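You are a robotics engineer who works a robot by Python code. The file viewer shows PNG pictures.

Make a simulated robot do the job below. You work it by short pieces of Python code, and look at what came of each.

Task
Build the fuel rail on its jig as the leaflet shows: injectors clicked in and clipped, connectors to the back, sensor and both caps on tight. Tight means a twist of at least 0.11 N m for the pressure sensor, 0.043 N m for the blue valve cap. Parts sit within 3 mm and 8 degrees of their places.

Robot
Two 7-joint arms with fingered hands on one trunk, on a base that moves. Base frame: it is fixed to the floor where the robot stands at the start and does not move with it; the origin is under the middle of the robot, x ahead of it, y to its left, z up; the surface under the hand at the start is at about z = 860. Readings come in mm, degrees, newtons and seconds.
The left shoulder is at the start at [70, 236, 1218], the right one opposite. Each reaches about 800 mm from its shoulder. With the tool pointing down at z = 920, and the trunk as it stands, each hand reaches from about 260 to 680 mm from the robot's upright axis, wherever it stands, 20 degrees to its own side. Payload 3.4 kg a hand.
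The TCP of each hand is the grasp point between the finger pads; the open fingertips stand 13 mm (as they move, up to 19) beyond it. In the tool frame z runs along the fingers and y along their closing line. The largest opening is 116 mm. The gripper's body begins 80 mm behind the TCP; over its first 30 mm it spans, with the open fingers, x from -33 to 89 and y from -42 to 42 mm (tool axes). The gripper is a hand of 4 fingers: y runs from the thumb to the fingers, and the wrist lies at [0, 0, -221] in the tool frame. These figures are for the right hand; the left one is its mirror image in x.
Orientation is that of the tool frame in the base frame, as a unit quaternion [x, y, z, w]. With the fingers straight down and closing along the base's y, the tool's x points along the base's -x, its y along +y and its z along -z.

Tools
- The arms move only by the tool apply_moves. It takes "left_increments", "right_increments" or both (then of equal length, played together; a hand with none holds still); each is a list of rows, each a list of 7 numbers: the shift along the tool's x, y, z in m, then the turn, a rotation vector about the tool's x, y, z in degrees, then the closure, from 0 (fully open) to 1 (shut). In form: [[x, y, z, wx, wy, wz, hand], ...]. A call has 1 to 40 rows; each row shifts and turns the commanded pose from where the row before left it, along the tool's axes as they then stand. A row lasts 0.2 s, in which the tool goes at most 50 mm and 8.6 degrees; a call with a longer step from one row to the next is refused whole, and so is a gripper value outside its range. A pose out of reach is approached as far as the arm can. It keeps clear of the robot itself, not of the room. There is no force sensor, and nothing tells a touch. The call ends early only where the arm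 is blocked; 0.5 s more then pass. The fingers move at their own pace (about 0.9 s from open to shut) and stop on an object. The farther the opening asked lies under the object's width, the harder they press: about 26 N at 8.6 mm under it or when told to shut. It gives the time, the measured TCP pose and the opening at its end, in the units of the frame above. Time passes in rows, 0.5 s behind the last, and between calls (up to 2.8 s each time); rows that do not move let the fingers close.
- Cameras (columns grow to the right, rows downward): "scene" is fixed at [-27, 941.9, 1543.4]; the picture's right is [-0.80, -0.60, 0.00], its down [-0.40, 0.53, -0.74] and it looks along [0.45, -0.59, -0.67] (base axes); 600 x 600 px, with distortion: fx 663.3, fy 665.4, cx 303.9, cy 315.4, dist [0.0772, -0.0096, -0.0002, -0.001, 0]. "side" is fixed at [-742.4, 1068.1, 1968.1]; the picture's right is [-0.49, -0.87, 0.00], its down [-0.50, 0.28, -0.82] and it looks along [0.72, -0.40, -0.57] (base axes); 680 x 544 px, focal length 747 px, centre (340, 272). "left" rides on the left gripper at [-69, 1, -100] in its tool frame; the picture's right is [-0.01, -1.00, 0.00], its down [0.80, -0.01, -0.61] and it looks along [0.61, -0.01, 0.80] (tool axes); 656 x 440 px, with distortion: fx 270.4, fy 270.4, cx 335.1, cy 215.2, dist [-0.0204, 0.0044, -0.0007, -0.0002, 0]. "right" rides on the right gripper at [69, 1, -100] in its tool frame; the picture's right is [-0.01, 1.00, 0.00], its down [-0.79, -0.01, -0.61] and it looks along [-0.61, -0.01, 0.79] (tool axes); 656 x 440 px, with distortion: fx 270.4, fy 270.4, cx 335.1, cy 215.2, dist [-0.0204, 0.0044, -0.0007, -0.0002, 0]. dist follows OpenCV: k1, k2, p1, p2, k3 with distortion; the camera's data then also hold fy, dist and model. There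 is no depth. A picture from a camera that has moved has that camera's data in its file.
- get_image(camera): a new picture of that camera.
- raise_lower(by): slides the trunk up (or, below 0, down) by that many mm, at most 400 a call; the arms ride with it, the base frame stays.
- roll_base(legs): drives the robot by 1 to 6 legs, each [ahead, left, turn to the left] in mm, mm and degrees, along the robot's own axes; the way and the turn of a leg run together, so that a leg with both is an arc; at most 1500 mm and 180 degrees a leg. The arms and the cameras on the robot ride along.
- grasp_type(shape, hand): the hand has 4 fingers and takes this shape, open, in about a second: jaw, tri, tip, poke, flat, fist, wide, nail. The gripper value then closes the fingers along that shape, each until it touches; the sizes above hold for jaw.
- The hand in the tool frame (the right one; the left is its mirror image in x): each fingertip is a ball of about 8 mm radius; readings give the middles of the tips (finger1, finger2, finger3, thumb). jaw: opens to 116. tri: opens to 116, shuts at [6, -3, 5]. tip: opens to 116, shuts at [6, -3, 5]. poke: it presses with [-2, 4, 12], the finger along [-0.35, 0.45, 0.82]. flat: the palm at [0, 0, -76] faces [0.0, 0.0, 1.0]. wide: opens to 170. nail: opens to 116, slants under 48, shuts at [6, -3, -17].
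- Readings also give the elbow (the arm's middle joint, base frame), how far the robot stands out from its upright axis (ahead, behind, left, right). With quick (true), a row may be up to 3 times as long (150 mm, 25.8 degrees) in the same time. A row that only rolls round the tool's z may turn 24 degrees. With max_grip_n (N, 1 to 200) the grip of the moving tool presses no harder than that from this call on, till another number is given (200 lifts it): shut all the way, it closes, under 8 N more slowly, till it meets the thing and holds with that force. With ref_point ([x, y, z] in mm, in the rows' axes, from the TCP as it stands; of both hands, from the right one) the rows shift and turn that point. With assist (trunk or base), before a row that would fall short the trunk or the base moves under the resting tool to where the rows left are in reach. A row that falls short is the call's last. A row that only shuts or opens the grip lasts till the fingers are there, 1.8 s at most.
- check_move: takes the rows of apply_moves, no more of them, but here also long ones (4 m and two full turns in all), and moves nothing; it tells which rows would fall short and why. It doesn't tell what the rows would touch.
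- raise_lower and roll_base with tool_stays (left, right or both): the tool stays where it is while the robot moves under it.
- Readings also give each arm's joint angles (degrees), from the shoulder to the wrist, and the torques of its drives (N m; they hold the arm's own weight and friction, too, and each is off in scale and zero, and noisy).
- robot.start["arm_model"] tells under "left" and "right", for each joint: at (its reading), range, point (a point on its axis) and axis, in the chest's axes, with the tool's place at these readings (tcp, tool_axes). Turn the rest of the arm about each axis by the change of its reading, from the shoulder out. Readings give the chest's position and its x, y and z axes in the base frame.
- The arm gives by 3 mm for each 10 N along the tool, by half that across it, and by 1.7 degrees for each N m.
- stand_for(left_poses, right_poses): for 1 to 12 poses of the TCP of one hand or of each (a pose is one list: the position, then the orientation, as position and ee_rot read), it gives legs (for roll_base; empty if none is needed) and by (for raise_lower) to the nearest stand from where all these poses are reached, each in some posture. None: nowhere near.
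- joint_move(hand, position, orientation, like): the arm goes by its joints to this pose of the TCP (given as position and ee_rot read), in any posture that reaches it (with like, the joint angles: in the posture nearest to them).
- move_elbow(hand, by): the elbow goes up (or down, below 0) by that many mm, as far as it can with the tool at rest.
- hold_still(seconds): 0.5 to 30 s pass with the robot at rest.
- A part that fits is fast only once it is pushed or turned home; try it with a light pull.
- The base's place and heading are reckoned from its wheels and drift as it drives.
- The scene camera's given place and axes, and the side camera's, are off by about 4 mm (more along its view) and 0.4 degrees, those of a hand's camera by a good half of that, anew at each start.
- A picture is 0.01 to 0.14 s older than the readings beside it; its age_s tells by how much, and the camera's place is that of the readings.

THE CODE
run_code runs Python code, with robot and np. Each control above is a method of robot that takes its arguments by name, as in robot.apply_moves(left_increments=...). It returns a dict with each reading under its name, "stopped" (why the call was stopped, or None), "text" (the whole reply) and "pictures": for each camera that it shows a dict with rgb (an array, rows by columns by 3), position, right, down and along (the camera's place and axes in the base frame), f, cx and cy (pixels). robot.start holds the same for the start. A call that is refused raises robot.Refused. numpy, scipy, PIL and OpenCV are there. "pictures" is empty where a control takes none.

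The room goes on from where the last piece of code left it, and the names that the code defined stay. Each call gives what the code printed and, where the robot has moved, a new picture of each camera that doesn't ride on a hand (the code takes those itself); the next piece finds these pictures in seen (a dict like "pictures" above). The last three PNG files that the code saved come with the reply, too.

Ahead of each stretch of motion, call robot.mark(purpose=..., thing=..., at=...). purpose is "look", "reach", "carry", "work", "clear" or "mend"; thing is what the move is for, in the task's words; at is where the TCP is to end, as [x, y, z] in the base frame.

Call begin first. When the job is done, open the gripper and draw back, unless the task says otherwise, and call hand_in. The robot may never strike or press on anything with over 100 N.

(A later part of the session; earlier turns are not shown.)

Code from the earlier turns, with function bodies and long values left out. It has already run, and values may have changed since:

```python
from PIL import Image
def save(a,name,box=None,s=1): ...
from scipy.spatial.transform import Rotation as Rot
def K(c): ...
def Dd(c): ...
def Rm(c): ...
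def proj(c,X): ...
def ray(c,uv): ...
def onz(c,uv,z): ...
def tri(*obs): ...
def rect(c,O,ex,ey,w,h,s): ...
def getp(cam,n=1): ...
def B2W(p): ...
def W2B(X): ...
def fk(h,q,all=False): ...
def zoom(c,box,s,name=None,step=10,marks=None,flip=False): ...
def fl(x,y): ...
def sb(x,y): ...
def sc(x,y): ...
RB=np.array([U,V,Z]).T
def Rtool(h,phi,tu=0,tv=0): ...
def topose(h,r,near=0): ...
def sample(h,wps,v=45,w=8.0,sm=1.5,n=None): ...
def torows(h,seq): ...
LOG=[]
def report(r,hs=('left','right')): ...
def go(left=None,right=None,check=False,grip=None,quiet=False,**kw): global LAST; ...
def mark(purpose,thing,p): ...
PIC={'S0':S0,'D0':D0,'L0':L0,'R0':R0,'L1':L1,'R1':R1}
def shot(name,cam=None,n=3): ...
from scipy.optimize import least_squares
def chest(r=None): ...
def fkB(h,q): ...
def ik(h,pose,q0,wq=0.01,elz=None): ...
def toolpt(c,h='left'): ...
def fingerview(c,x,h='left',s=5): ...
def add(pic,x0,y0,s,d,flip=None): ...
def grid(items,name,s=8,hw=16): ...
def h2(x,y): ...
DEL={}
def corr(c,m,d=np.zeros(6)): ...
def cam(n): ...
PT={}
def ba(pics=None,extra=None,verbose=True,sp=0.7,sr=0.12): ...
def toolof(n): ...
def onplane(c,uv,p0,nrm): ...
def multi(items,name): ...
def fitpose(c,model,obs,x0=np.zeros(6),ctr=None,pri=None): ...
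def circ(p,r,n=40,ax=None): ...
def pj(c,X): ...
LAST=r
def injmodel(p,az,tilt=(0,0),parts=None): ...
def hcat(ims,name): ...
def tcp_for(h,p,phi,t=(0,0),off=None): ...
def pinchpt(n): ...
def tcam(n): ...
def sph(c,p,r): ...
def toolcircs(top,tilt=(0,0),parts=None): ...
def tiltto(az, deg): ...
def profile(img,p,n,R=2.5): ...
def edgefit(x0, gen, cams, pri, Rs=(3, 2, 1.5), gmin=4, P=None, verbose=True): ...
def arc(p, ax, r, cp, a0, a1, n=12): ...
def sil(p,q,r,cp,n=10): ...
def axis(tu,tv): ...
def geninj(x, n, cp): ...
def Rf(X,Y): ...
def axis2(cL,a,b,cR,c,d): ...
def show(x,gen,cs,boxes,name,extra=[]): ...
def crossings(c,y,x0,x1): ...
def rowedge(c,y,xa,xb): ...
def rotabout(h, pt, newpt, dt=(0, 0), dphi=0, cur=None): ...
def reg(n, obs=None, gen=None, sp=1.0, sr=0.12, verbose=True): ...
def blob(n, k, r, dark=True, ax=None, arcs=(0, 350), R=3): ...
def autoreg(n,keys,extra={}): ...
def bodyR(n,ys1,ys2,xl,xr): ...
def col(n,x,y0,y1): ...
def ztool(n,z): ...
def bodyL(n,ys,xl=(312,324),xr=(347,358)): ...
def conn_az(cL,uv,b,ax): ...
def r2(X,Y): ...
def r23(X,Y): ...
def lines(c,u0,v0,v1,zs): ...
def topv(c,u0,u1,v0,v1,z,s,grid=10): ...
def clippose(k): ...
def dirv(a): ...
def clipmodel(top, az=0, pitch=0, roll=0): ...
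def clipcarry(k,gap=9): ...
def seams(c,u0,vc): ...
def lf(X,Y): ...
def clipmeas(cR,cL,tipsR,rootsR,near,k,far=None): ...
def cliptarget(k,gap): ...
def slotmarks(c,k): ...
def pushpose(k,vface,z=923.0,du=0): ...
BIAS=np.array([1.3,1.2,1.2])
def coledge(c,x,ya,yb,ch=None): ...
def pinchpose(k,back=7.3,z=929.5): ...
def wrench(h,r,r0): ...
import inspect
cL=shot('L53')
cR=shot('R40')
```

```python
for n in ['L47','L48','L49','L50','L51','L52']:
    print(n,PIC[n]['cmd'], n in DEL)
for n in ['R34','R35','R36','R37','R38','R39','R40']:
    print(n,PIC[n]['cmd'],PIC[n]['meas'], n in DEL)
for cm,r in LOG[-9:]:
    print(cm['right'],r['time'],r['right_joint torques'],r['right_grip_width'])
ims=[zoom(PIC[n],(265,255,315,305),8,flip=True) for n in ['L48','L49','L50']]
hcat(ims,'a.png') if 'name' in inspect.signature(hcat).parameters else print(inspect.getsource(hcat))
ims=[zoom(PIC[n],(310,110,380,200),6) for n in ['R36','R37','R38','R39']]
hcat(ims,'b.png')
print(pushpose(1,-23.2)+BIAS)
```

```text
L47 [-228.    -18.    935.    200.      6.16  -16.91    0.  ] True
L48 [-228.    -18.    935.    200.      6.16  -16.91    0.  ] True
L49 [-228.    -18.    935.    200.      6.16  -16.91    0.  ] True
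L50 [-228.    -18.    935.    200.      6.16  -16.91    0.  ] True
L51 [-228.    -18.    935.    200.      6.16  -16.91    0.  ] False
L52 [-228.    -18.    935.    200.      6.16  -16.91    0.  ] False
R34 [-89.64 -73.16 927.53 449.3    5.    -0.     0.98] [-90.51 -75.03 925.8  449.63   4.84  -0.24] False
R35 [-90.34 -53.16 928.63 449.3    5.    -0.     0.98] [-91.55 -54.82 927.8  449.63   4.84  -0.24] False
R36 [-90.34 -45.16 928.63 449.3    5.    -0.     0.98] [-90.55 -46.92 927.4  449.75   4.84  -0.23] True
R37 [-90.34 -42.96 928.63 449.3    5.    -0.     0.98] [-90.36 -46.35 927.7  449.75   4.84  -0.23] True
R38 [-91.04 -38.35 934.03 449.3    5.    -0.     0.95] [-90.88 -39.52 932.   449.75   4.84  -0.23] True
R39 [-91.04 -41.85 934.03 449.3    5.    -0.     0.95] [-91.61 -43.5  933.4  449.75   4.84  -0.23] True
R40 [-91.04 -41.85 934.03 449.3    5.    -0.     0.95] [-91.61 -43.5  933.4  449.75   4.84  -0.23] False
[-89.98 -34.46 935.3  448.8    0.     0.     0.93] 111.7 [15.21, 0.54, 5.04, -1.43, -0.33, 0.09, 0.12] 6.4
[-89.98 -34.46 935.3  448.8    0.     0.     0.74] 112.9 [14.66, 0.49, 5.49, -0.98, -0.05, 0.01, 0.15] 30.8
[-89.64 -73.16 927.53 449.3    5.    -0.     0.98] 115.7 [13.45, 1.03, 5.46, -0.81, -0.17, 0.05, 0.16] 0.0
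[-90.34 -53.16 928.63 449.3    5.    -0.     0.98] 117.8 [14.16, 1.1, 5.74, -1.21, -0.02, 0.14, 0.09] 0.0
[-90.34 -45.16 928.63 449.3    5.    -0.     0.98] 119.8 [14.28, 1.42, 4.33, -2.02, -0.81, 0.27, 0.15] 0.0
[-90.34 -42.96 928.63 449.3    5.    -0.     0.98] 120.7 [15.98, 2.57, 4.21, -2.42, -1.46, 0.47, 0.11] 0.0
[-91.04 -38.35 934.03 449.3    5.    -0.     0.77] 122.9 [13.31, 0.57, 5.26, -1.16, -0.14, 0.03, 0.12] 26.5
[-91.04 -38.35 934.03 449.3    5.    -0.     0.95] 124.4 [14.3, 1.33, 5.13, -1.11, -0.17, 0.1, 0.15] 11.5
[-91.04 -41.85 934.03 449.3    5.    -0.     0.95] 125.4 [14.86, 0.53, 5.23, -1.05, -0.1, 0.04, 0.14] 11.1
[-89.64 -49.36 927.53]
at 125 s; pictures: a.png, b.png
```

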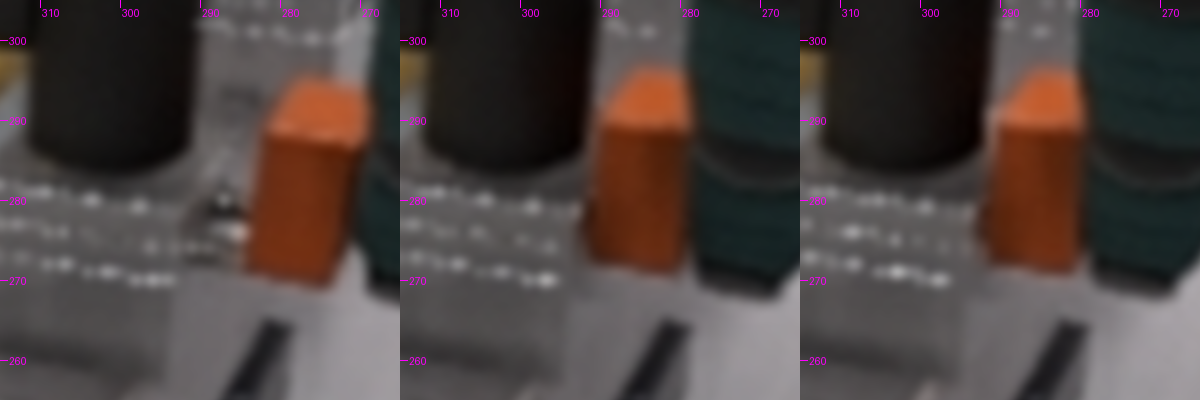

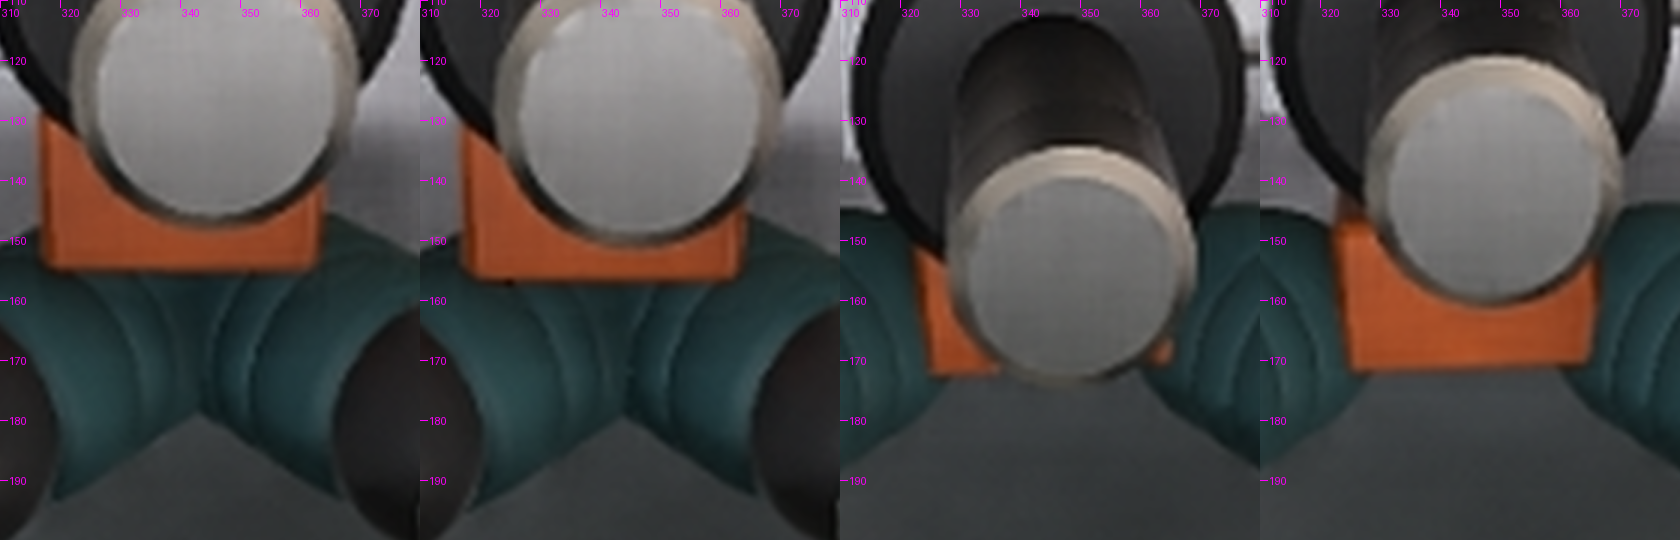

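```python
mark('work','clip 1: press home',[-90.3,-39,928])
r=go(right=[dict(o=28,n=1.2),dict(p=[-90.3,-59,929.5],v=10),dict(o=2,n=1.5)],sm=0.8)
r0=r
r=go(right=[dict(p=[-90.2,-50,928.8],v=6),dict(p=[-90.2,-43,928.6],v=3),dict(p=[-90.2,-39,928.0],v=2)],sm=0.8)
print(wrench('right',r,r0))
shot('L54');shot('R41')
hcat([zoom(PIC[n],(265,255,325,325),8,flip=True) for n in ['L50','L54']],'a.png')
hcat([zoom(PIC[n],(280,60,410,220),5) for n in ['R37','R41']],'b.png')
```

```text
right meas [-91.97 -60.7  927.9  449.63   4.84  -0.24] m-cmd [-1.67 -1.7  -1.6   0.33 -0.16 -0.24] open 0.0 
   q [97.8, -13.6, -106.3, 94.8, -88.5, 73.0, 18.4] tq [13.26, 0.93, 5.43, -1.11, -0.1, 0.1, 0.12]
t 128.4 stopped None chest [33.1, 303.2, 1215.5]
right meas [-90.26 -46.07 928.4  449.63   4.73  -0.22] m-cmd [-0.06 -7.07  0.4   0.33 -0.27 -0.22] open 0.0 
   q [97.3, -12.8, -106.5, 92.1, -88.0, 73.0, 15.0] tq [17.54, 2.95, 3.66, -4.04, -2.97, 0.25, 0.06]
t 130.2 stopped None chest [30.5, 301.8, 1216.0]
(array([-2.63, 11.27, -2.98]), array([ 0.38, -0.01,  0.08]))
at 130 s; pictures: scene, side, a.png, b.png
```

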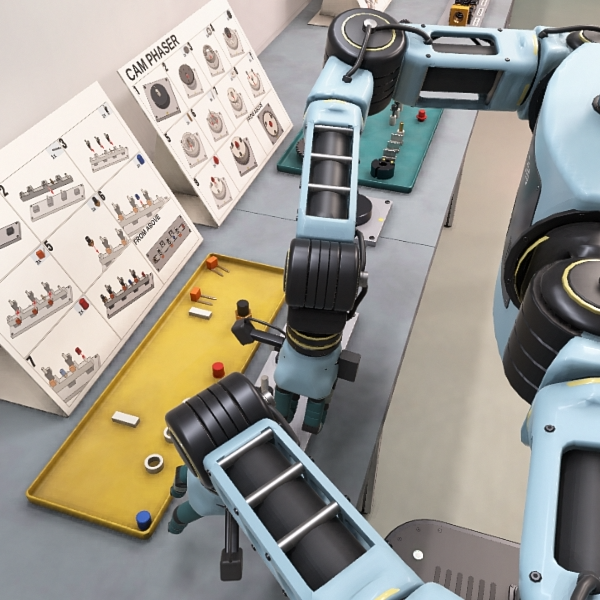

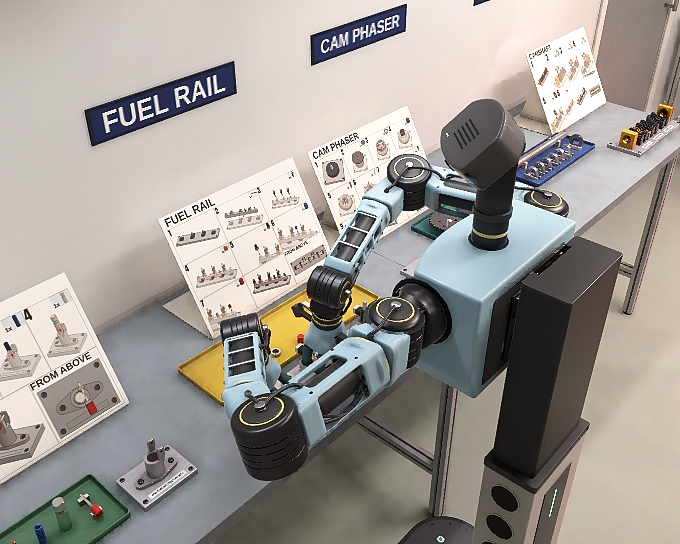

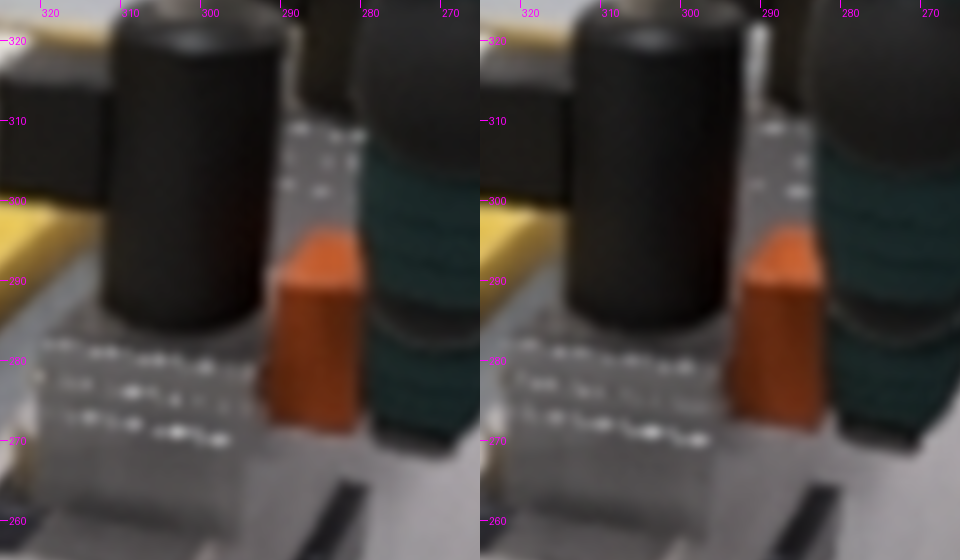

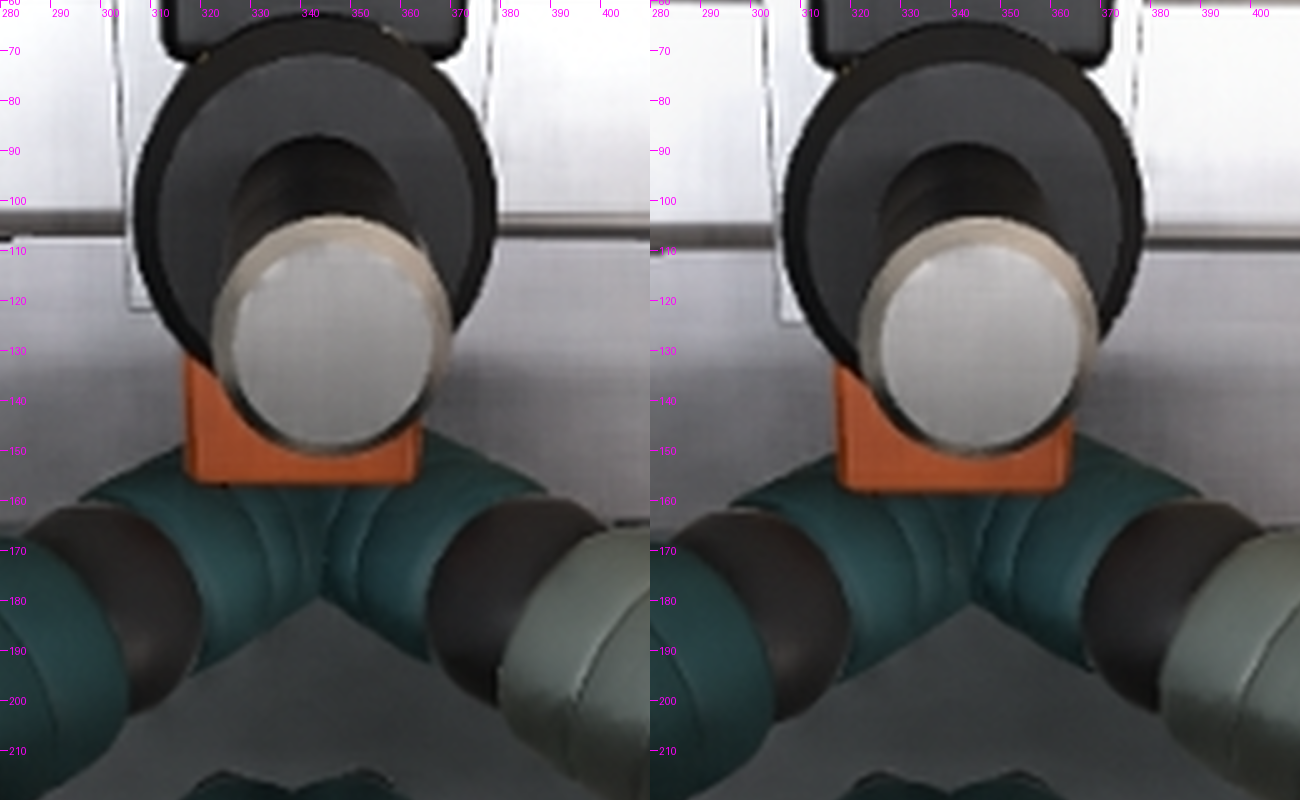

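```python
r=go(right=[dict(p=[-90.0,-33.5,926.3],v=2.5)],sm=0.8)
print(wrench('right',r,r0))
shot('L55');shot('R42')
hcat([zoom(PIC[n],(265,255,325,325),8,flip=True) for n in ['L54','L55']],'a.png')
hcat([zoom(PIC[n],(280,60,410,220),5) for n in ['R41','R42']],'b.png')
```

```text
right meas [-91.08 -46.   927.7  449.75   4.75  -0.1 ] m-cmd [ -1.08 -12.5    1.4    0.45  -0.25  -0.1 ] open 0.0 
   q [97.2, -12.6, -106.6, 91.8, -87.9, 72.9, 14.4] tq [19.9, 6.05, 1.17, -6.1, -4.84, 0.88, 0.04]
t 131.2 stopped None chest [28.5, 301.6, 1214.4]
(array([-1.66, 19.78, -6.57]), array([0.56, 0.02, 0.12]))
at 131 s; pictures: scene, side, a.png, b.png
```

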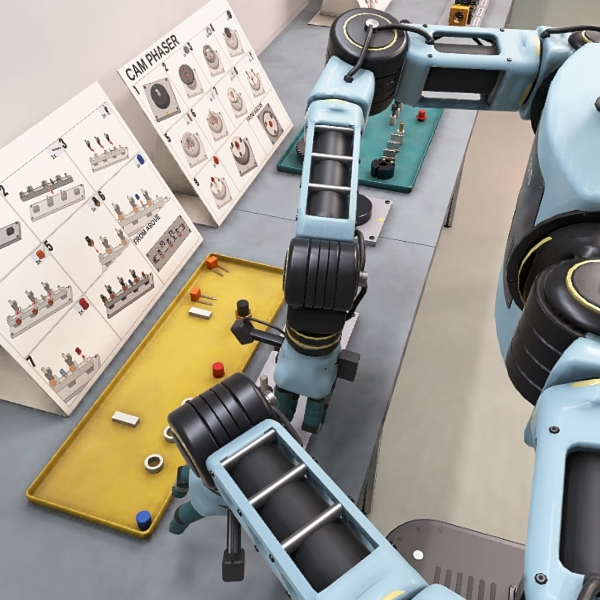

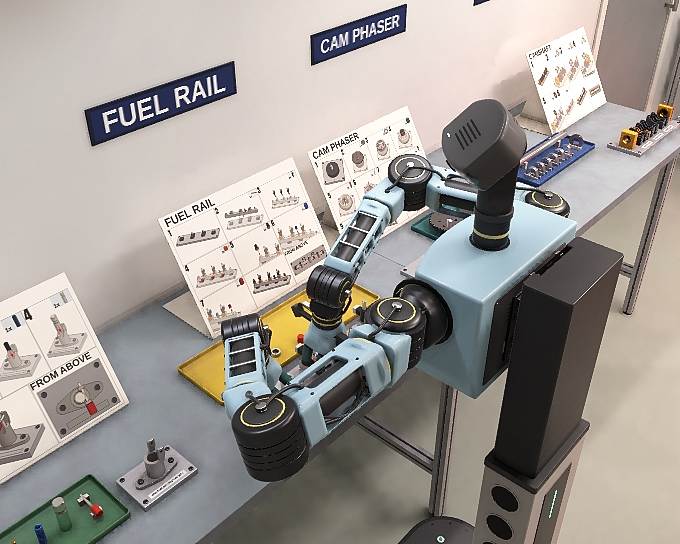

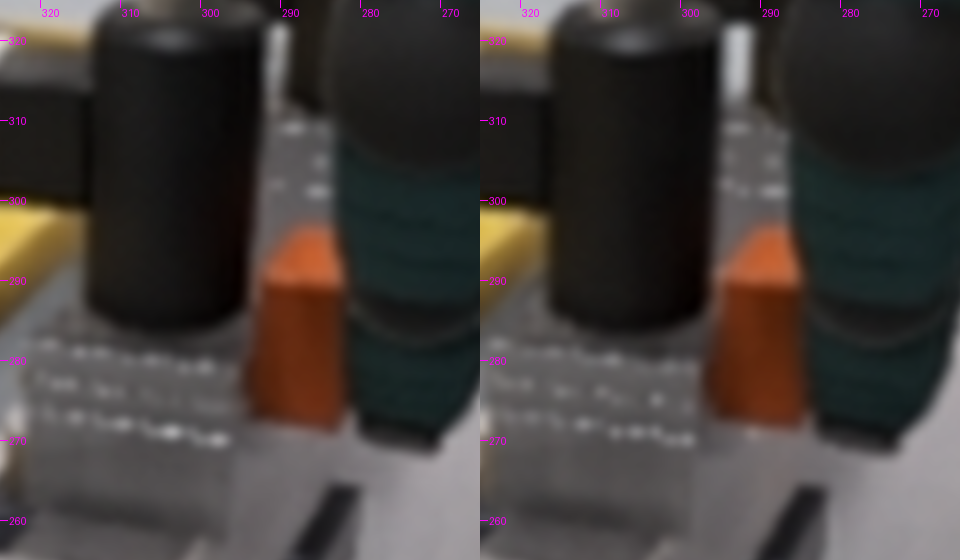

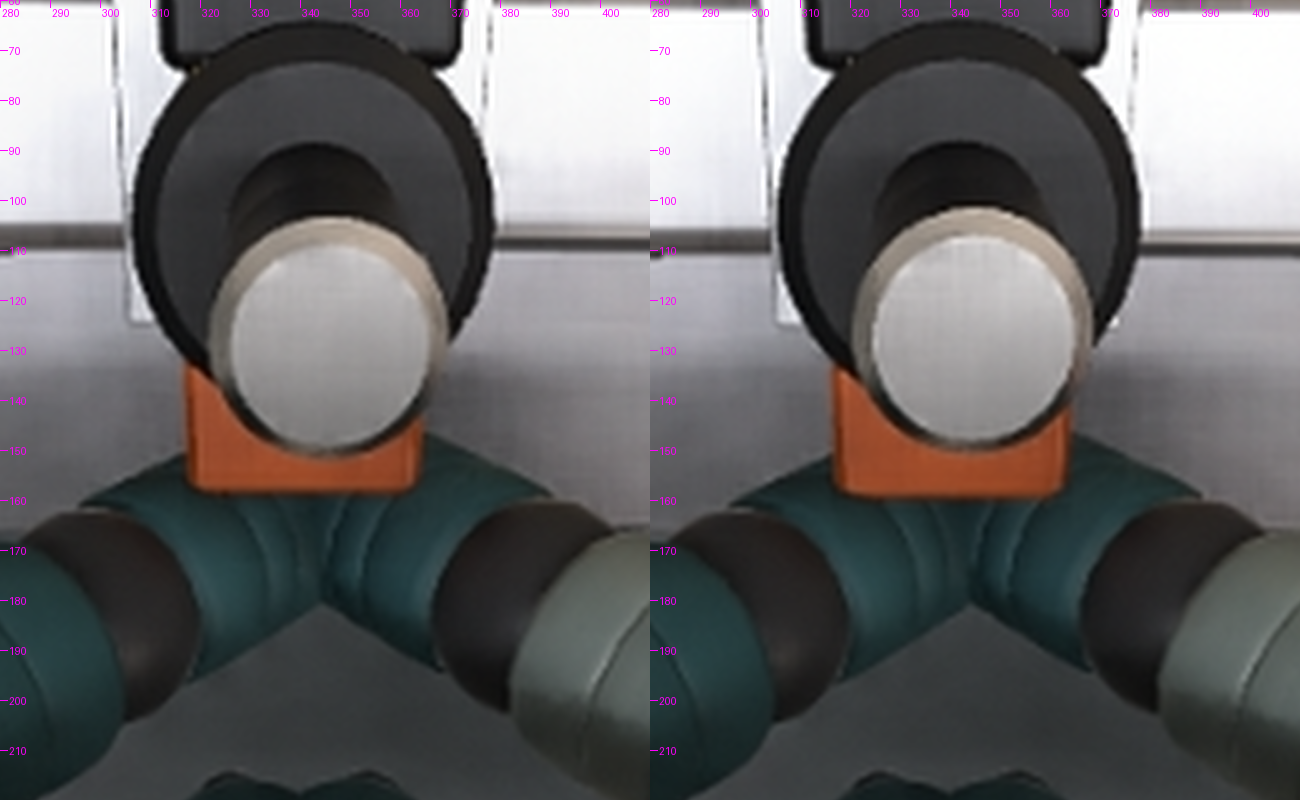

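```python
r=go(right=[dict(p=[-90.3,-47,928.6],v=6),dict(p=[-90.6,-53,931],v=6,o=10)],sm=0.8)
shot('L56');shot('R43')
hcat([zoom(PIC[n],(265,255,325,325),8,flip=True) for n in ['L50','L55','L56']],'a.png')
hcat([zoom(PIC[n],(280,40,410,220),5) for n in ['R42','R43']],'b.png')
```

```text
right meas [-91.29 -53.43 929.3  449.63   4.84  -0.24] m-cmd [-0.69 -0.43 -1.7   0.33 -0.16 -0.24] open 9.2 
   q [97.8, -13.2, -106.1, 93.9, -88.3, 73.2, 17.1] tq [13.17, 0.9, 5.16, -1.28, -0.08, 0.1, 0.11]
t 132.7 stopped None chest [32.9, 303.4, 1215.8]
at 133 s; pictures: scene, side, a.png, b.png
```

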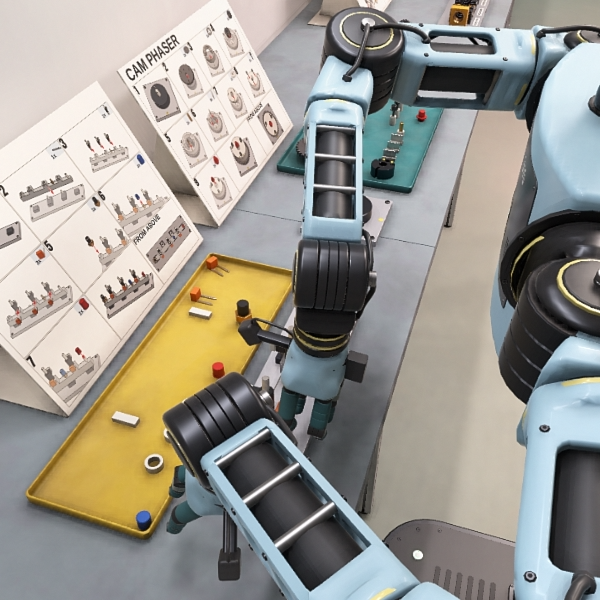

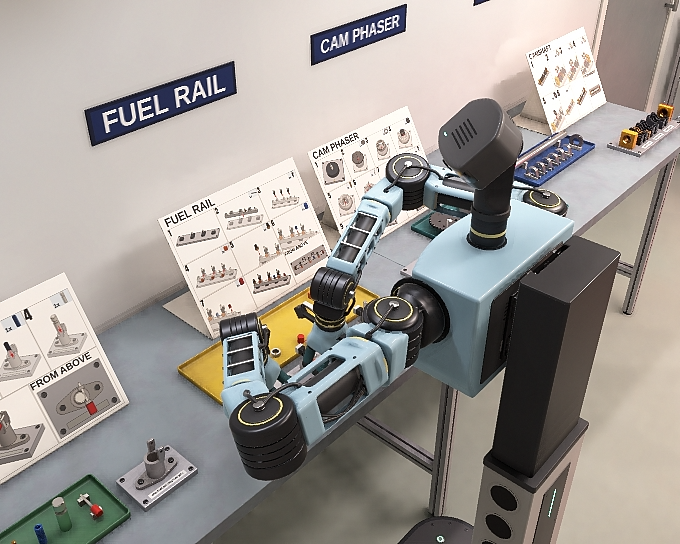

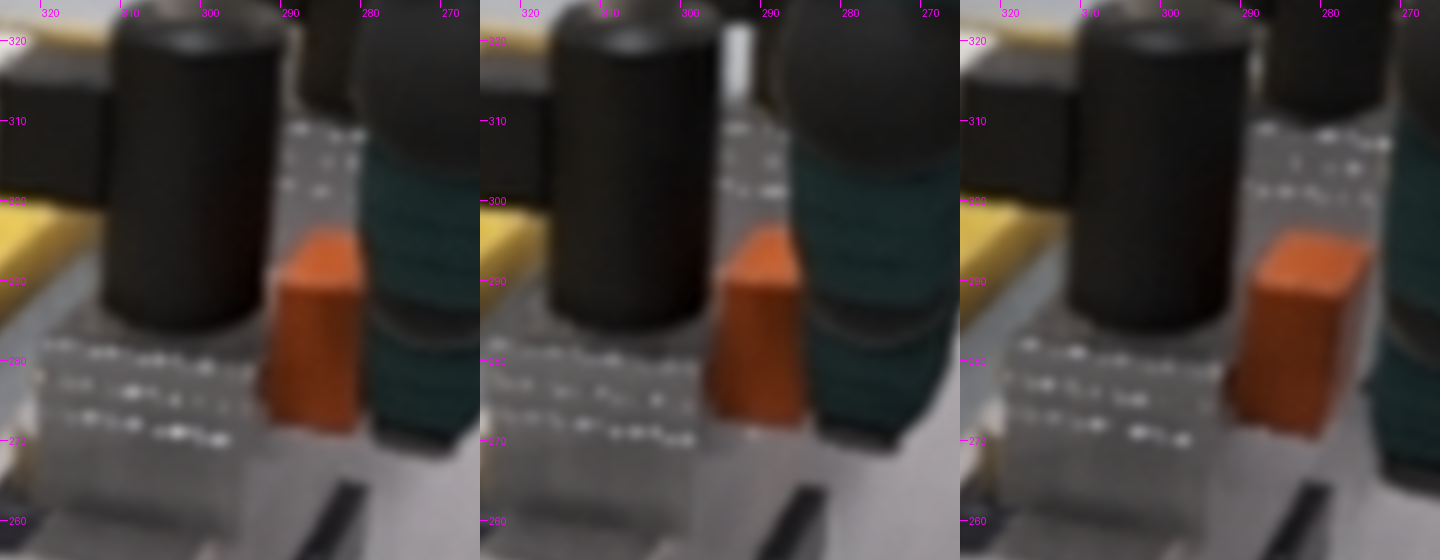

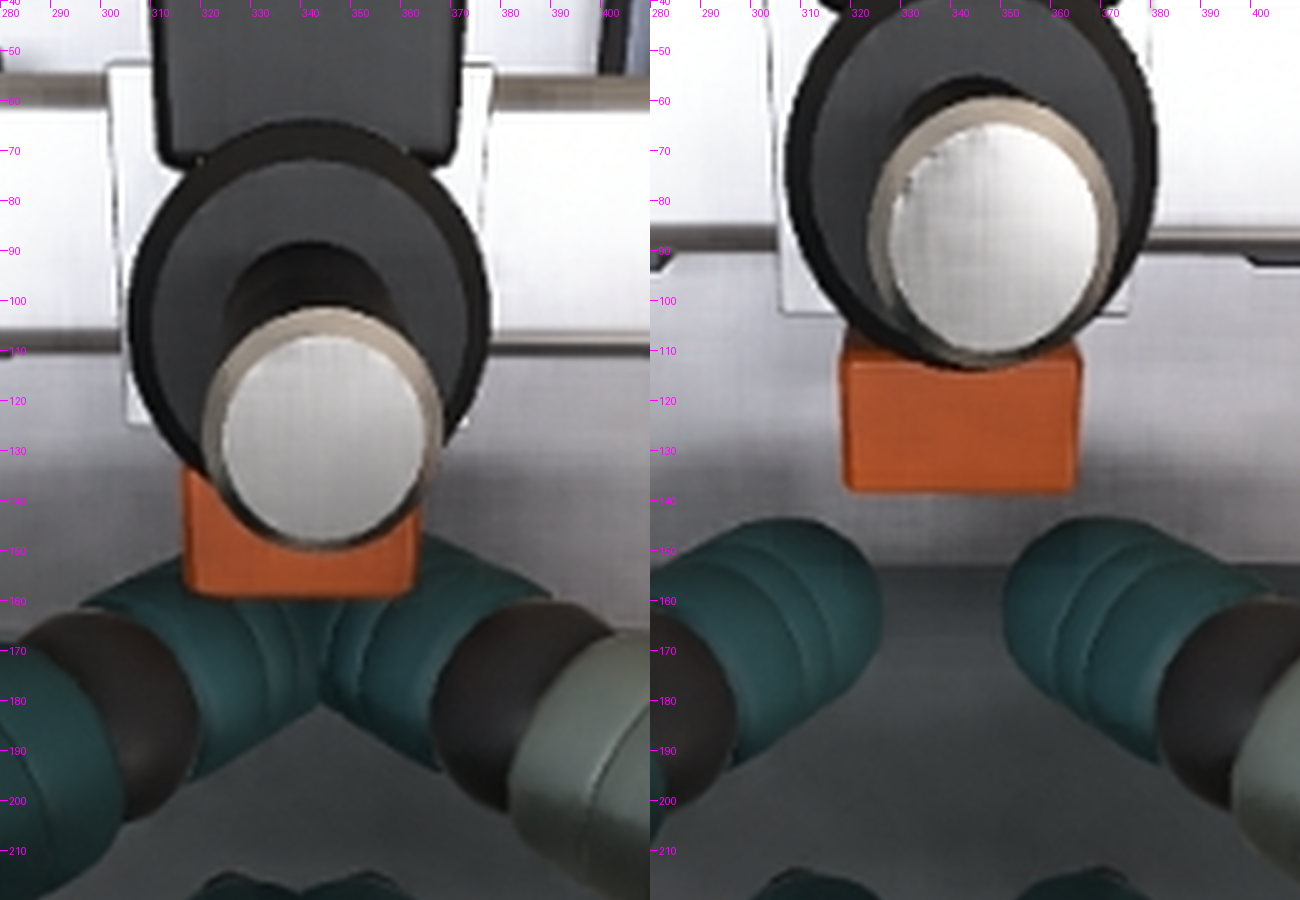

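```python
print({k:PT[k] for k in PT if k.startswith('q1')})
c=cam('R43') if 'R43' in DEL else None
DEL['R43']=DEL['R37'].copy()
c=cam('R43')
mk=[pj(c,PT[k]) for k in ['q1FL','q1FR','q1BL','q1BR']]
print(mk)
zoom(PIC['R43'],(290,20,400,150),8,'a.png',marks=[np.ravel(m) for m in mk])
DEL['L56']=DEL['L48'].copy();c2=cam('L56')
mk=[np.ravel(pj(c2,PT[k])) for k in ['q1FL','q1FR','q1BL','q1BR']]
zoom(PIC['L56'],(268,258,330,302),16,'b.png',marks=mk,flip=True)
for i,(cm,r) in enumerate(LOG):
    h='left'
    print(i,r['time'],cm['left'][:4].round(1),np.round(topose('left',r,cm['left'][3])[:3]-cm['left'][:3],1),r['left_grip_width'],'|',cm['right'][:4].round(1),np.round(topose('right',r,cm['right'][3])[:3]-cm['right'][:3],1),r['right_grip_width'])
```

```text
{'q1FL': array([-103.38,  -13.09,  926.  ]), 'q1FR': array([-77.38, -13.31, 926.  ]), 'q1BL': array([-103.18,   10.91,  926.  ]), 'q1BR': array([-77.18,  10.69, 926.  ])}
[array([310.11, 100.38]), array([379.61, 100.11]), array([306.29,  22.45]), array([385.56,  22.2 ])]
0 6.2 [-225.   80. 1020.  140.] [3.2 1.8 0.8] 90.1 | [ 215.  140. 1070.  345.] [0.  1.  1.1] 116.0
1 11.6 [-89.  192.  958.  178.5] [ 1.1 -2.9 -0.7] 33.8 | [ 215.  140. 1070.  345.] [ 0.6 -0.2  0.1] 116.0
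2 13.0 [-85.5 191.3 915.  178.1] [-1.9  1.6  0.1] 33.9 | [ 215.  140. 1070.  345.] [ 0.6 -0.2  0. ] 116.0
3 14.3 [-85.4 190.3 890.5 178.1] [1.  0.5 0.8] 29.2 | [ 215.  140. 1070.  345.] [ 0.6 -0.  -0.1] 116.0
4 15.6 [-85.4 190.3 890.5 178.1] [ 1.6 -0.2  1.1] 16.7 | [ 215.  140. 1070.  345.] [ 0.6 -0.  -0.1] 116.0
5 17.1 [-85.  191.  945.  178.1] [ 0.6 -0.   0.2] 16.7 | [ 215.  140. 1070.  345.] [0.3 0.1 0. ] 116.0
6 19.9 [  2.4  -0.3 938.  179.7] [ 0.7 -0.   0.7] 16.7 | [ 215.  140. 1070.  345.] [ 0.7  0.  -0.1] 116.0
7 21.4 [  1.7   1.1 922.  179.4] [-0.5 -0.   1.2] 16.8 | [ 215.  140. 1070.  345.] [ 0.7 -0.  -0.1] 116.0
8 23.1 [  2.9   0.7 901.  179.1] [ 1.3 -0.2  4.7] 16.8 | [ 215.  140. 1070.  345.] [ 0.3 -0.6  0.3] 116.0
9 24.8 [  2.9   0.7 903.5 179.1] [ 0.9 -0.9 -0.5] 35.9 | [ 215.  140. 1070.  345.] [ 0.8 -0.2 -0.1] 116.0
10 26.2 [  2.9   0.7 950.  179.1] [ 0.1 -0.8  0.6] 36.5 | [ 215.  140. 1070.  345.] [ 0.8 -0.2 -0.1] 116.0
11 28.6 [ -60.   90. 1010.  245.] [-1.   1.1  0.2] 115.2 | [ 215.  140. 1070.  345.] [ 0.4 -0.3  0. ] 116.0
12 31.4 [-70. 112. 975. 240.] [ 0.9  0.2 -1. ] 27.7 | [ 215.  140. 1070.  345.] [ 0.6 -0.2  0. ] 116.0
13 33.5 [-58.9 128.2 927.9 219. ] [-0.9  0.1  0.8] 24.2 | [ 215.  140. 1070.  345.] [ 0.6 -0.1  0. ] 116.0
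14 34.9 [-58.9 128.2 927.9 219. ] [-1.   0.2  0.5] 1.9 | [ 215.  140. 1070.  345.] [ 0.5  0.  -0.1] 116.0
15 36.4 [-58.9 128.2 967.9 219. ] [0.6 1.6 0.6] 1.9 | [ 215.  140. 1070.  345.] [ 0.6 -0.2  0. ] 116.0
16 40.4 [ 103.5   13.9 1012.   240. ] [-1.7 -0.   0.1] 1.9 | [208. -15. 935. 340.] [ 3.6 -1.   0.4] 116.0
17 41.7 [ 101.    14.9 1001.6  240. ] [ 0.2 -0.2  0.7] 2.0 | [208. -15. 935. 340.] [ 3.7 -1.1  0.6] 116.0
18 43.8 [101.2  14.4 989.7 236. ] [-0.9  0.1 -0. ] 2.0 | [208. -15. 935. 340.] [ 3.6 -1.1  0.6] 116.0
19 45.8 [101.2  14.4 975.7 236. ] [0.3 0.2 2.5] 2.0 | [208. -15. 935. 340.] [ 3.4 -1.1  0.5] 116.0
20 46.9 [101.2  14.4 970.7 236. ] [-0.4  0.5  5.1] 2.2 | [208. -15. 935. 340.] [ 1.5 -0.7  1.8] 116.0
21 48.3 [101.2  14.4 980.  236. ] [-1.1  0.5 -0.9] 1.9 | [208. -15. 935. 340.] [ 2.5 -0.6  1.6] 116.0
22 49.0 [101.2  14.4 976.5 236. ] [0.4 0.3 1.1] 1.9 | [208. -15. 935. 340.] [ 2.4 -0.8  1.6] 116.0
23 50.1 [101.2  14.4 976.5 236. ] [0.4 0.1 0.7] 23.6 | [208. -15. 935. 340.] [ 2.4 -0.9  1.5] 116.0
24 53.3 [-121.8  136.5  928.6  263.9] [-0.5 -0.9  0.6] 24.9 | [208. -15. 935. 340.] [ 1.6 -0.9  1.7] 116.0
25 55.0 [-121.8  136.5  928.6  263.9] [-0.5 -0.9  0.4] 5.1 | [208. -15. 935. 340.] [ 1.5 -0.8  1.7] 116.0
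26 58.6 [   9.9   15.8 1008.   238. ] [ 0.5 -0.8 -0.2] 3.9 | [208. -15. 935. 340.] [ 2.  -0.8  1.6] 116.0
27 59.9 [  7.9  14.8 994.9 241.9] [-0.3 -1.3 -0.5] 3.9 | [208. -15. 935. 340.] [ 2.  -0.8  1.6] 116.0
28 61.6 [  8.4  12.4 985.  241.9] [-0.8 -1.1  0.1] 3.9 | [208. -15. 935. 340.] [ 1.9 -0.8  1.6] 116.0
29 63.7 [  8.4  12.8 965.6 241.9] [-0.7  0.4  4.9] 4.7 | [208. -15. 935. 340.] [ 1.9 -1.3  1.6] 116.0
30 65.3 [  8.4  12.8 975.  241.9] [-0.4 -0.7  0.4] 0.0 | [208. -15. 935. 340.] [ 1.9 -1.4  1.9] 116.0
31 67.7 [  8.4  12.8 975.  241.9] [-1.1 -0.1  0.3] 19.9 | [208. -15. 935. 340.] [ 2.  -0.8  1.6] 116.0
32 70.8 [-159.8  136.3  929.   238.4] [-0.6  0.6  0.1] 21.5 | [208. -15. 935. 340.] [ 1.4 -0.8  1.7] 116.0
33 72.3 [-160.3  135.5  929.   238.4] [-0.4 -0.6  0. ] 16.5 | [208. -15. 935. 340.] [ 1.4 -0.8  1.7] 116.0
34 73.6 [-160.3  135.5  929.   238.4] [-0.  -0.5  0.2] 1.3 | [208. -15. 935. 340.] [ 1.4 -0.7  1.7] 116.0
35 76.9 [ -82.6   16.1 1006.   240. ] [ 0.3 -1.6  1. ] 1.4 | [208. -15. 935. 340.] [ 1.6 -0.9  1.7] 116.0
36 78.5 [-80.3  15.8 992.3 237.6] [-1.7  1.   0.5] 1.4 | [208. -15. 935. 340.] [ 1.6 -0.9  1.7] 116.0
37 80.1 [-79.4  15.8 981.8 237.6] [0.9 0.4 0.1] 1.5 | [208. -15. 935. 340.] [ 1.5 -0.8  1.7] 116.0
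38 82.3 [-79.4  15.2 964.6 235.5] [-1.2 -0.4  4. ] 2.0 | [208. -15. 935. 340.] [ 1.7 -1.2  1.5] 116.0
39 84.0 [-79.4  15.2 972.6 235.5] [-0.3 -0.7 -1.1] 1.9 | [208. -15. 935. 340.] [1.4 0.2 1.6] 116.0
40 85.0 [-79.4  15.2 969.3 235.5] [ 0.4 -1.   0.7] 2.1 | [208. -15. 935. 340.] [1.3 0.1 1.5] 116.0
41 86.0 [-79.4  15.2 969.3 235.5] [-0.1 -1.4  1.1] 23.3 | [208. -15. 935. 340.] [ 1.6 -0.1  1.4] 116.0
42 87.3 [ -79.4   15.2 1005.3  235.5] [ 1.1 -0.7  2.4] 23.2 | [208. -15. 935. 340.] [1.6 0.1 1.4] 116.0
43 92.1 [-228.  -18.  935.  200.] [-1.  -1.3 -0.9] 115.9 | [187.7 167.8 911.7 250.3] [3.5 0.1 1.2] 27.6
44 93.7 [-228.  -18.  935.  200.] [-1.  -1.2 -0.9] 115.9 | [186.9 169.6 879.8 251.6] [-1.7 -0.2  1.2] 27.6
45 94.6 [-228.  -18.  935.  200.] [-1.  -1.3 -0.9] 115.9 | [188.8 170.2 878.8 251.6] [-0.6  0.4  0.8] 21.0
46 96.2 [-228.  -18.  935.  200.] [-0.9 -1.3 -0.9] 115.9 | [188.8 170.2 878.8 251.6] [-0.7  0.5  0.7] 10.7
47 97.8 [-228.  -18.  935.  200.] [-0.9 -1.3 -0.9] 115.9 | [188.8 170.2 913.8 251.6] [-0.9 -1.5 -0.1] 9.8
48 104.5 [-228.  -18.  935.  200.] [-0.9 -1.  -0.7] 115.9 | [-88.8 -74.  936.5 449.5] [-0.1 -1.9 -0.6] 10.6
49 106.1 [-228.  -18.  935.  200.] [-0.9 -1.  -0.6] 115.9 | [-90.4 -66.7 934.6 448.8] [-3.  -1.9 -3. ] 9.8
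50 107.4 [-228.  -18.  935.  200.] [-1.  -1.  -0.6] 115.9 | [-90.1 -65.7 935.2 448.8] [-0.5 -1.6 -2. ] 9.1
51 109.3 [-228.  -18.  935.  200.] [-0.9 -1.  -0.7] 115.9 | [-90.  -51.9 935.7 448.8] [-0.7 -0.4 -1.1] 9.9
52 111.7 [-228.  -18.  935.  200.] [-0.9 -1.4 -0.4] 115.9 | [-90.  -34.5 935.3 448.8] [-2.6 -1.9 -0.8] 6.4
53 112.9 [-228.  -18.  935.  200.] [-0.9 -1.  -0.7] 115.9 | [-90.  -34.5 935.3 448.8] [-2.7 -1.4 -1.3] 30.8
54 115.7 [-228.  -18.  935.  200.] [-1.  -1.  -0.7] 115.9 | [-89.6 -73.2 927.5 449.3] [-0.9 -1.9 -1.7] 0.0
55 117.8 [-228.  -18.  935.  200.] [-0.9 -1.  -0.7] 115.9 | [-90.3 -53.2 928.6 449.3] [-1.2 -1.7 -0.8] 0.0
56 119.8 [-228.  -18.  935.  200.] [-1.1 -1.4 -0.6] 115.9 | [-90.3 -45.2 928.6 449.3] [-0.2 -1.8 -1.2] 0.0
57 120.7 [-228.  -18.  935.  200.] [-1.2 -1.7 -0.5] 115.9 | [-90.3 -43.  928.6 449.3] [-0.  -3.4 -0.9] 0.0
58 122.9 [-228.  -18.  935.  200.] [-0.9 -1.  -0.6] 115.9 | [-91.  -38.4 934.  449.3] [ 0.4 -1.3 -1.8] 26.5
59 124.4 [-228.  -18.  935.  200.] [-1.  -1.  -0.7] 115.9 | [-91.  -38.4 934.  449.3] [ 0.2 -1.2 -2. ] 11.5
60 125.4 [-228.  -18.  935.  200.] [-0.9 -1.  -0.7] 115.9 | [-91.  -41.9 934.  449.3] [-0.6 -1.6 -0.6] 11.1
61 128.4 [-228.  -18.  935.  200.] [-0.9 -1.  -0.7] 115.9 | [-90.3 -59.  929.5 449.3] [-1.7 -1.7 -1.6] 0.0
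62 130.2 [-228.  -18.  935.  200.] [-0.7 -2.9  0.8] 115.9 | [-90.2 -39.  928.  449.3] [-0.1 -7.1  0.4] 0.0
63 131.2 [-228.  -18.  935.  200.] [ 0.7 -5.3  1.2] 115.9 | [-90.  -33.5 926.3 449.3] [ -1.1 -12.5   1.4] 0.0
64 132.7 [-228.  -18.  935.  200.] [-1.  -1.9 -0.7] 115.9 | [-90.6 -53.  931.  449.3] [-0.7 -0.4 -1.7] 9.2
at 133 s; pictures: a.png, b.png
```

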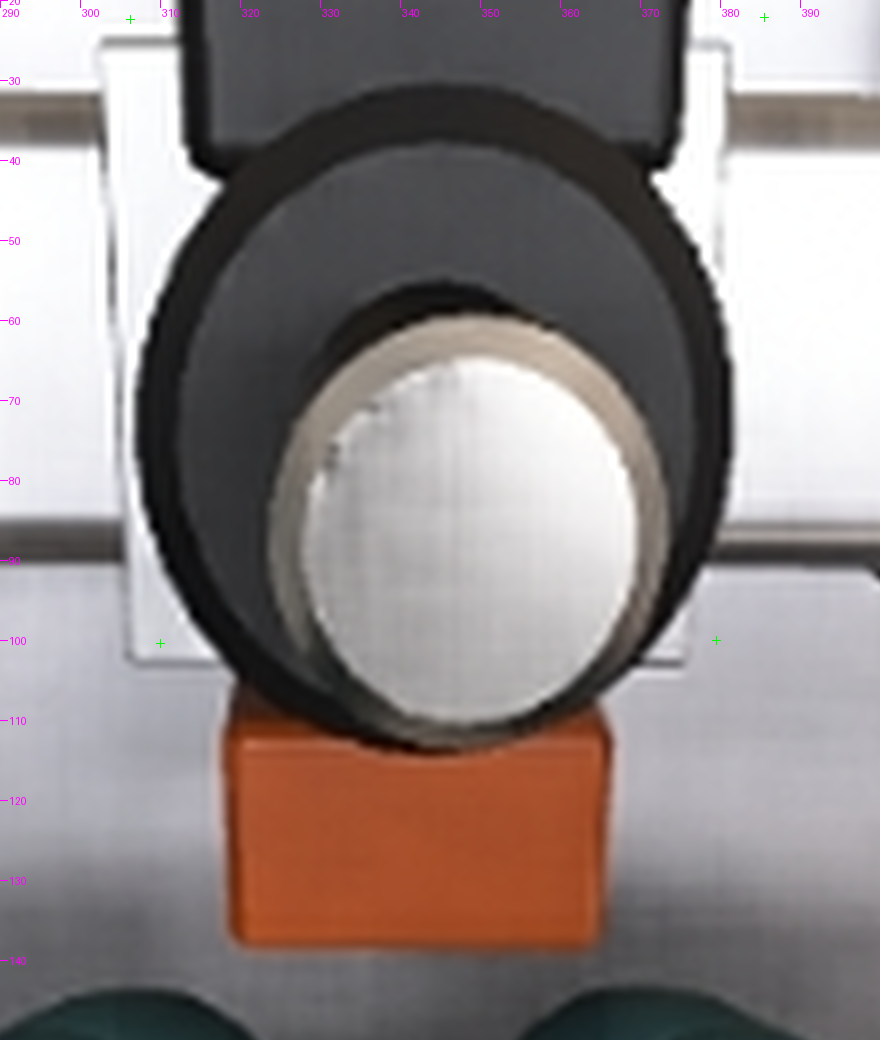

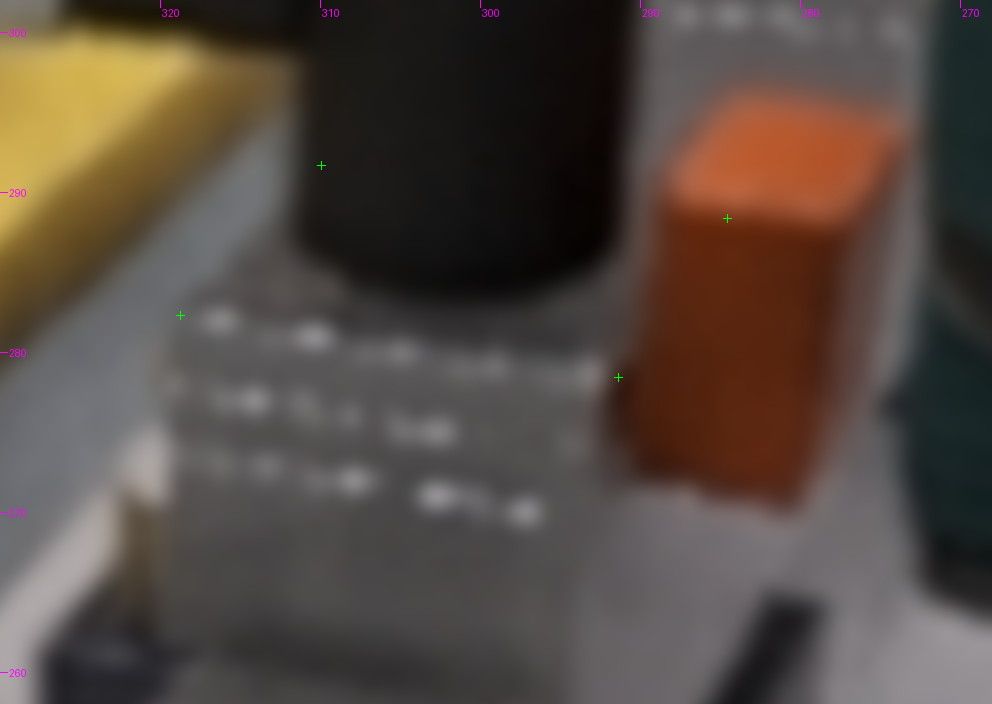

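```python
cR=reg('R43',dict(q1FL=(306,102.6),q1FR=(375.6,103),q1BL=(302.6,25.3),q1BR=(381,25.3)))
zoom(PIC['L56'],(300,225,345,275),16,'a.png',flip=True)
cL=reg('L56',dict(q1FL=(292.3,278.8),q1BL=(319.3,282.7)))
def clipcorners(x):
    # x: centre of the block top, az, pitch, roll
    Rr=Rot.from_euler('ZYX',x[3:6],degrees=True).as_matrix()
    loc=dict(FLt=[5,8.5,0],FRt=[5,-8.5,0],RLt=[-5,8.5,0],RRt=[-5,-8.5,0],FLb=[5,8.5,-16],RLb=[-5,8.5,-16],FRb=[5,-8.5,-16],RRb=[-5,-8.5,-16])
    return {k:x[:3]+Rr@np.array(v) for k,v in loc.items()}
def clipfit(pairs,k=1):
    c0=PT['jcup%d'%k];x0=np.array([c0[0],c0[1]-17,935,89.5,0,0])
    def f(x):
        P=clipcorners(x);return np.concatenate([np.ravel(pj(c,P[n]))-np.array(uv) for c,o in pairs for n,uv in o.items()]+[(x[3:]-x0[3:])/20])
    s=least_squares(f,x0);x=s.x;P=clipcorners(x)
    print('top centre',x[:3],'az,pitch(nose down +),roll',x[3:],'res',np.abs(s.fun).max())
    print('gap top',c0[1]-12-(P['FLt'][1]+P['FRt'][1])/2,'gap foot',c0[1]-12-(P['FLb'][1]+P['FRb'][1])/2,'foot z',P['FLb'][2])
    return x
x=clipfit([(cR,dict(FLt=(318,110.5),FRt=(366.3,110.7),RLt=(319,138.4),RRt=(365.5,138.5))),(cL,dict(FLt=(288.6,289.8),RLt=(277.6,288.2),FLb=(290.8,272),RLb=(280.2,270.2),RRt=(273.2,295),FRt=(283.6,296.3)))])
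zoom(PIC['L56'],(268,258,330,302),16,'b.png',marks=[pj(cL,l) for l in clipmodel(x[:3],*x[3:])],flip=True)
```

```text
R43 reg [-1.52 -0.26  0.58 -0.    0.02  0.09] {'q1FL': [0.3, 0.3], 'q1FR': [0.1, -0.4], 'q1BL': [-0.6, 0.2], 'q1BR': [0.1, -0.1]}
L56 reg [-0.51  0.06 -0.49  0.02  0.02 -0.02] {'q1FL': [-0.2, -0.0], 'q1BL': [0.2, -0.1]}
top centre [-90.15 -19.25 934.2 ] az,pitch(nose down +),roll [89.5  -2.38 -1.46] res 0.963637196153627
gap top 1.055298648780468 gap foot 0.39332156124527984 foot z 918.2156510564404
at 133 s; pictures: a.png, b.png
```

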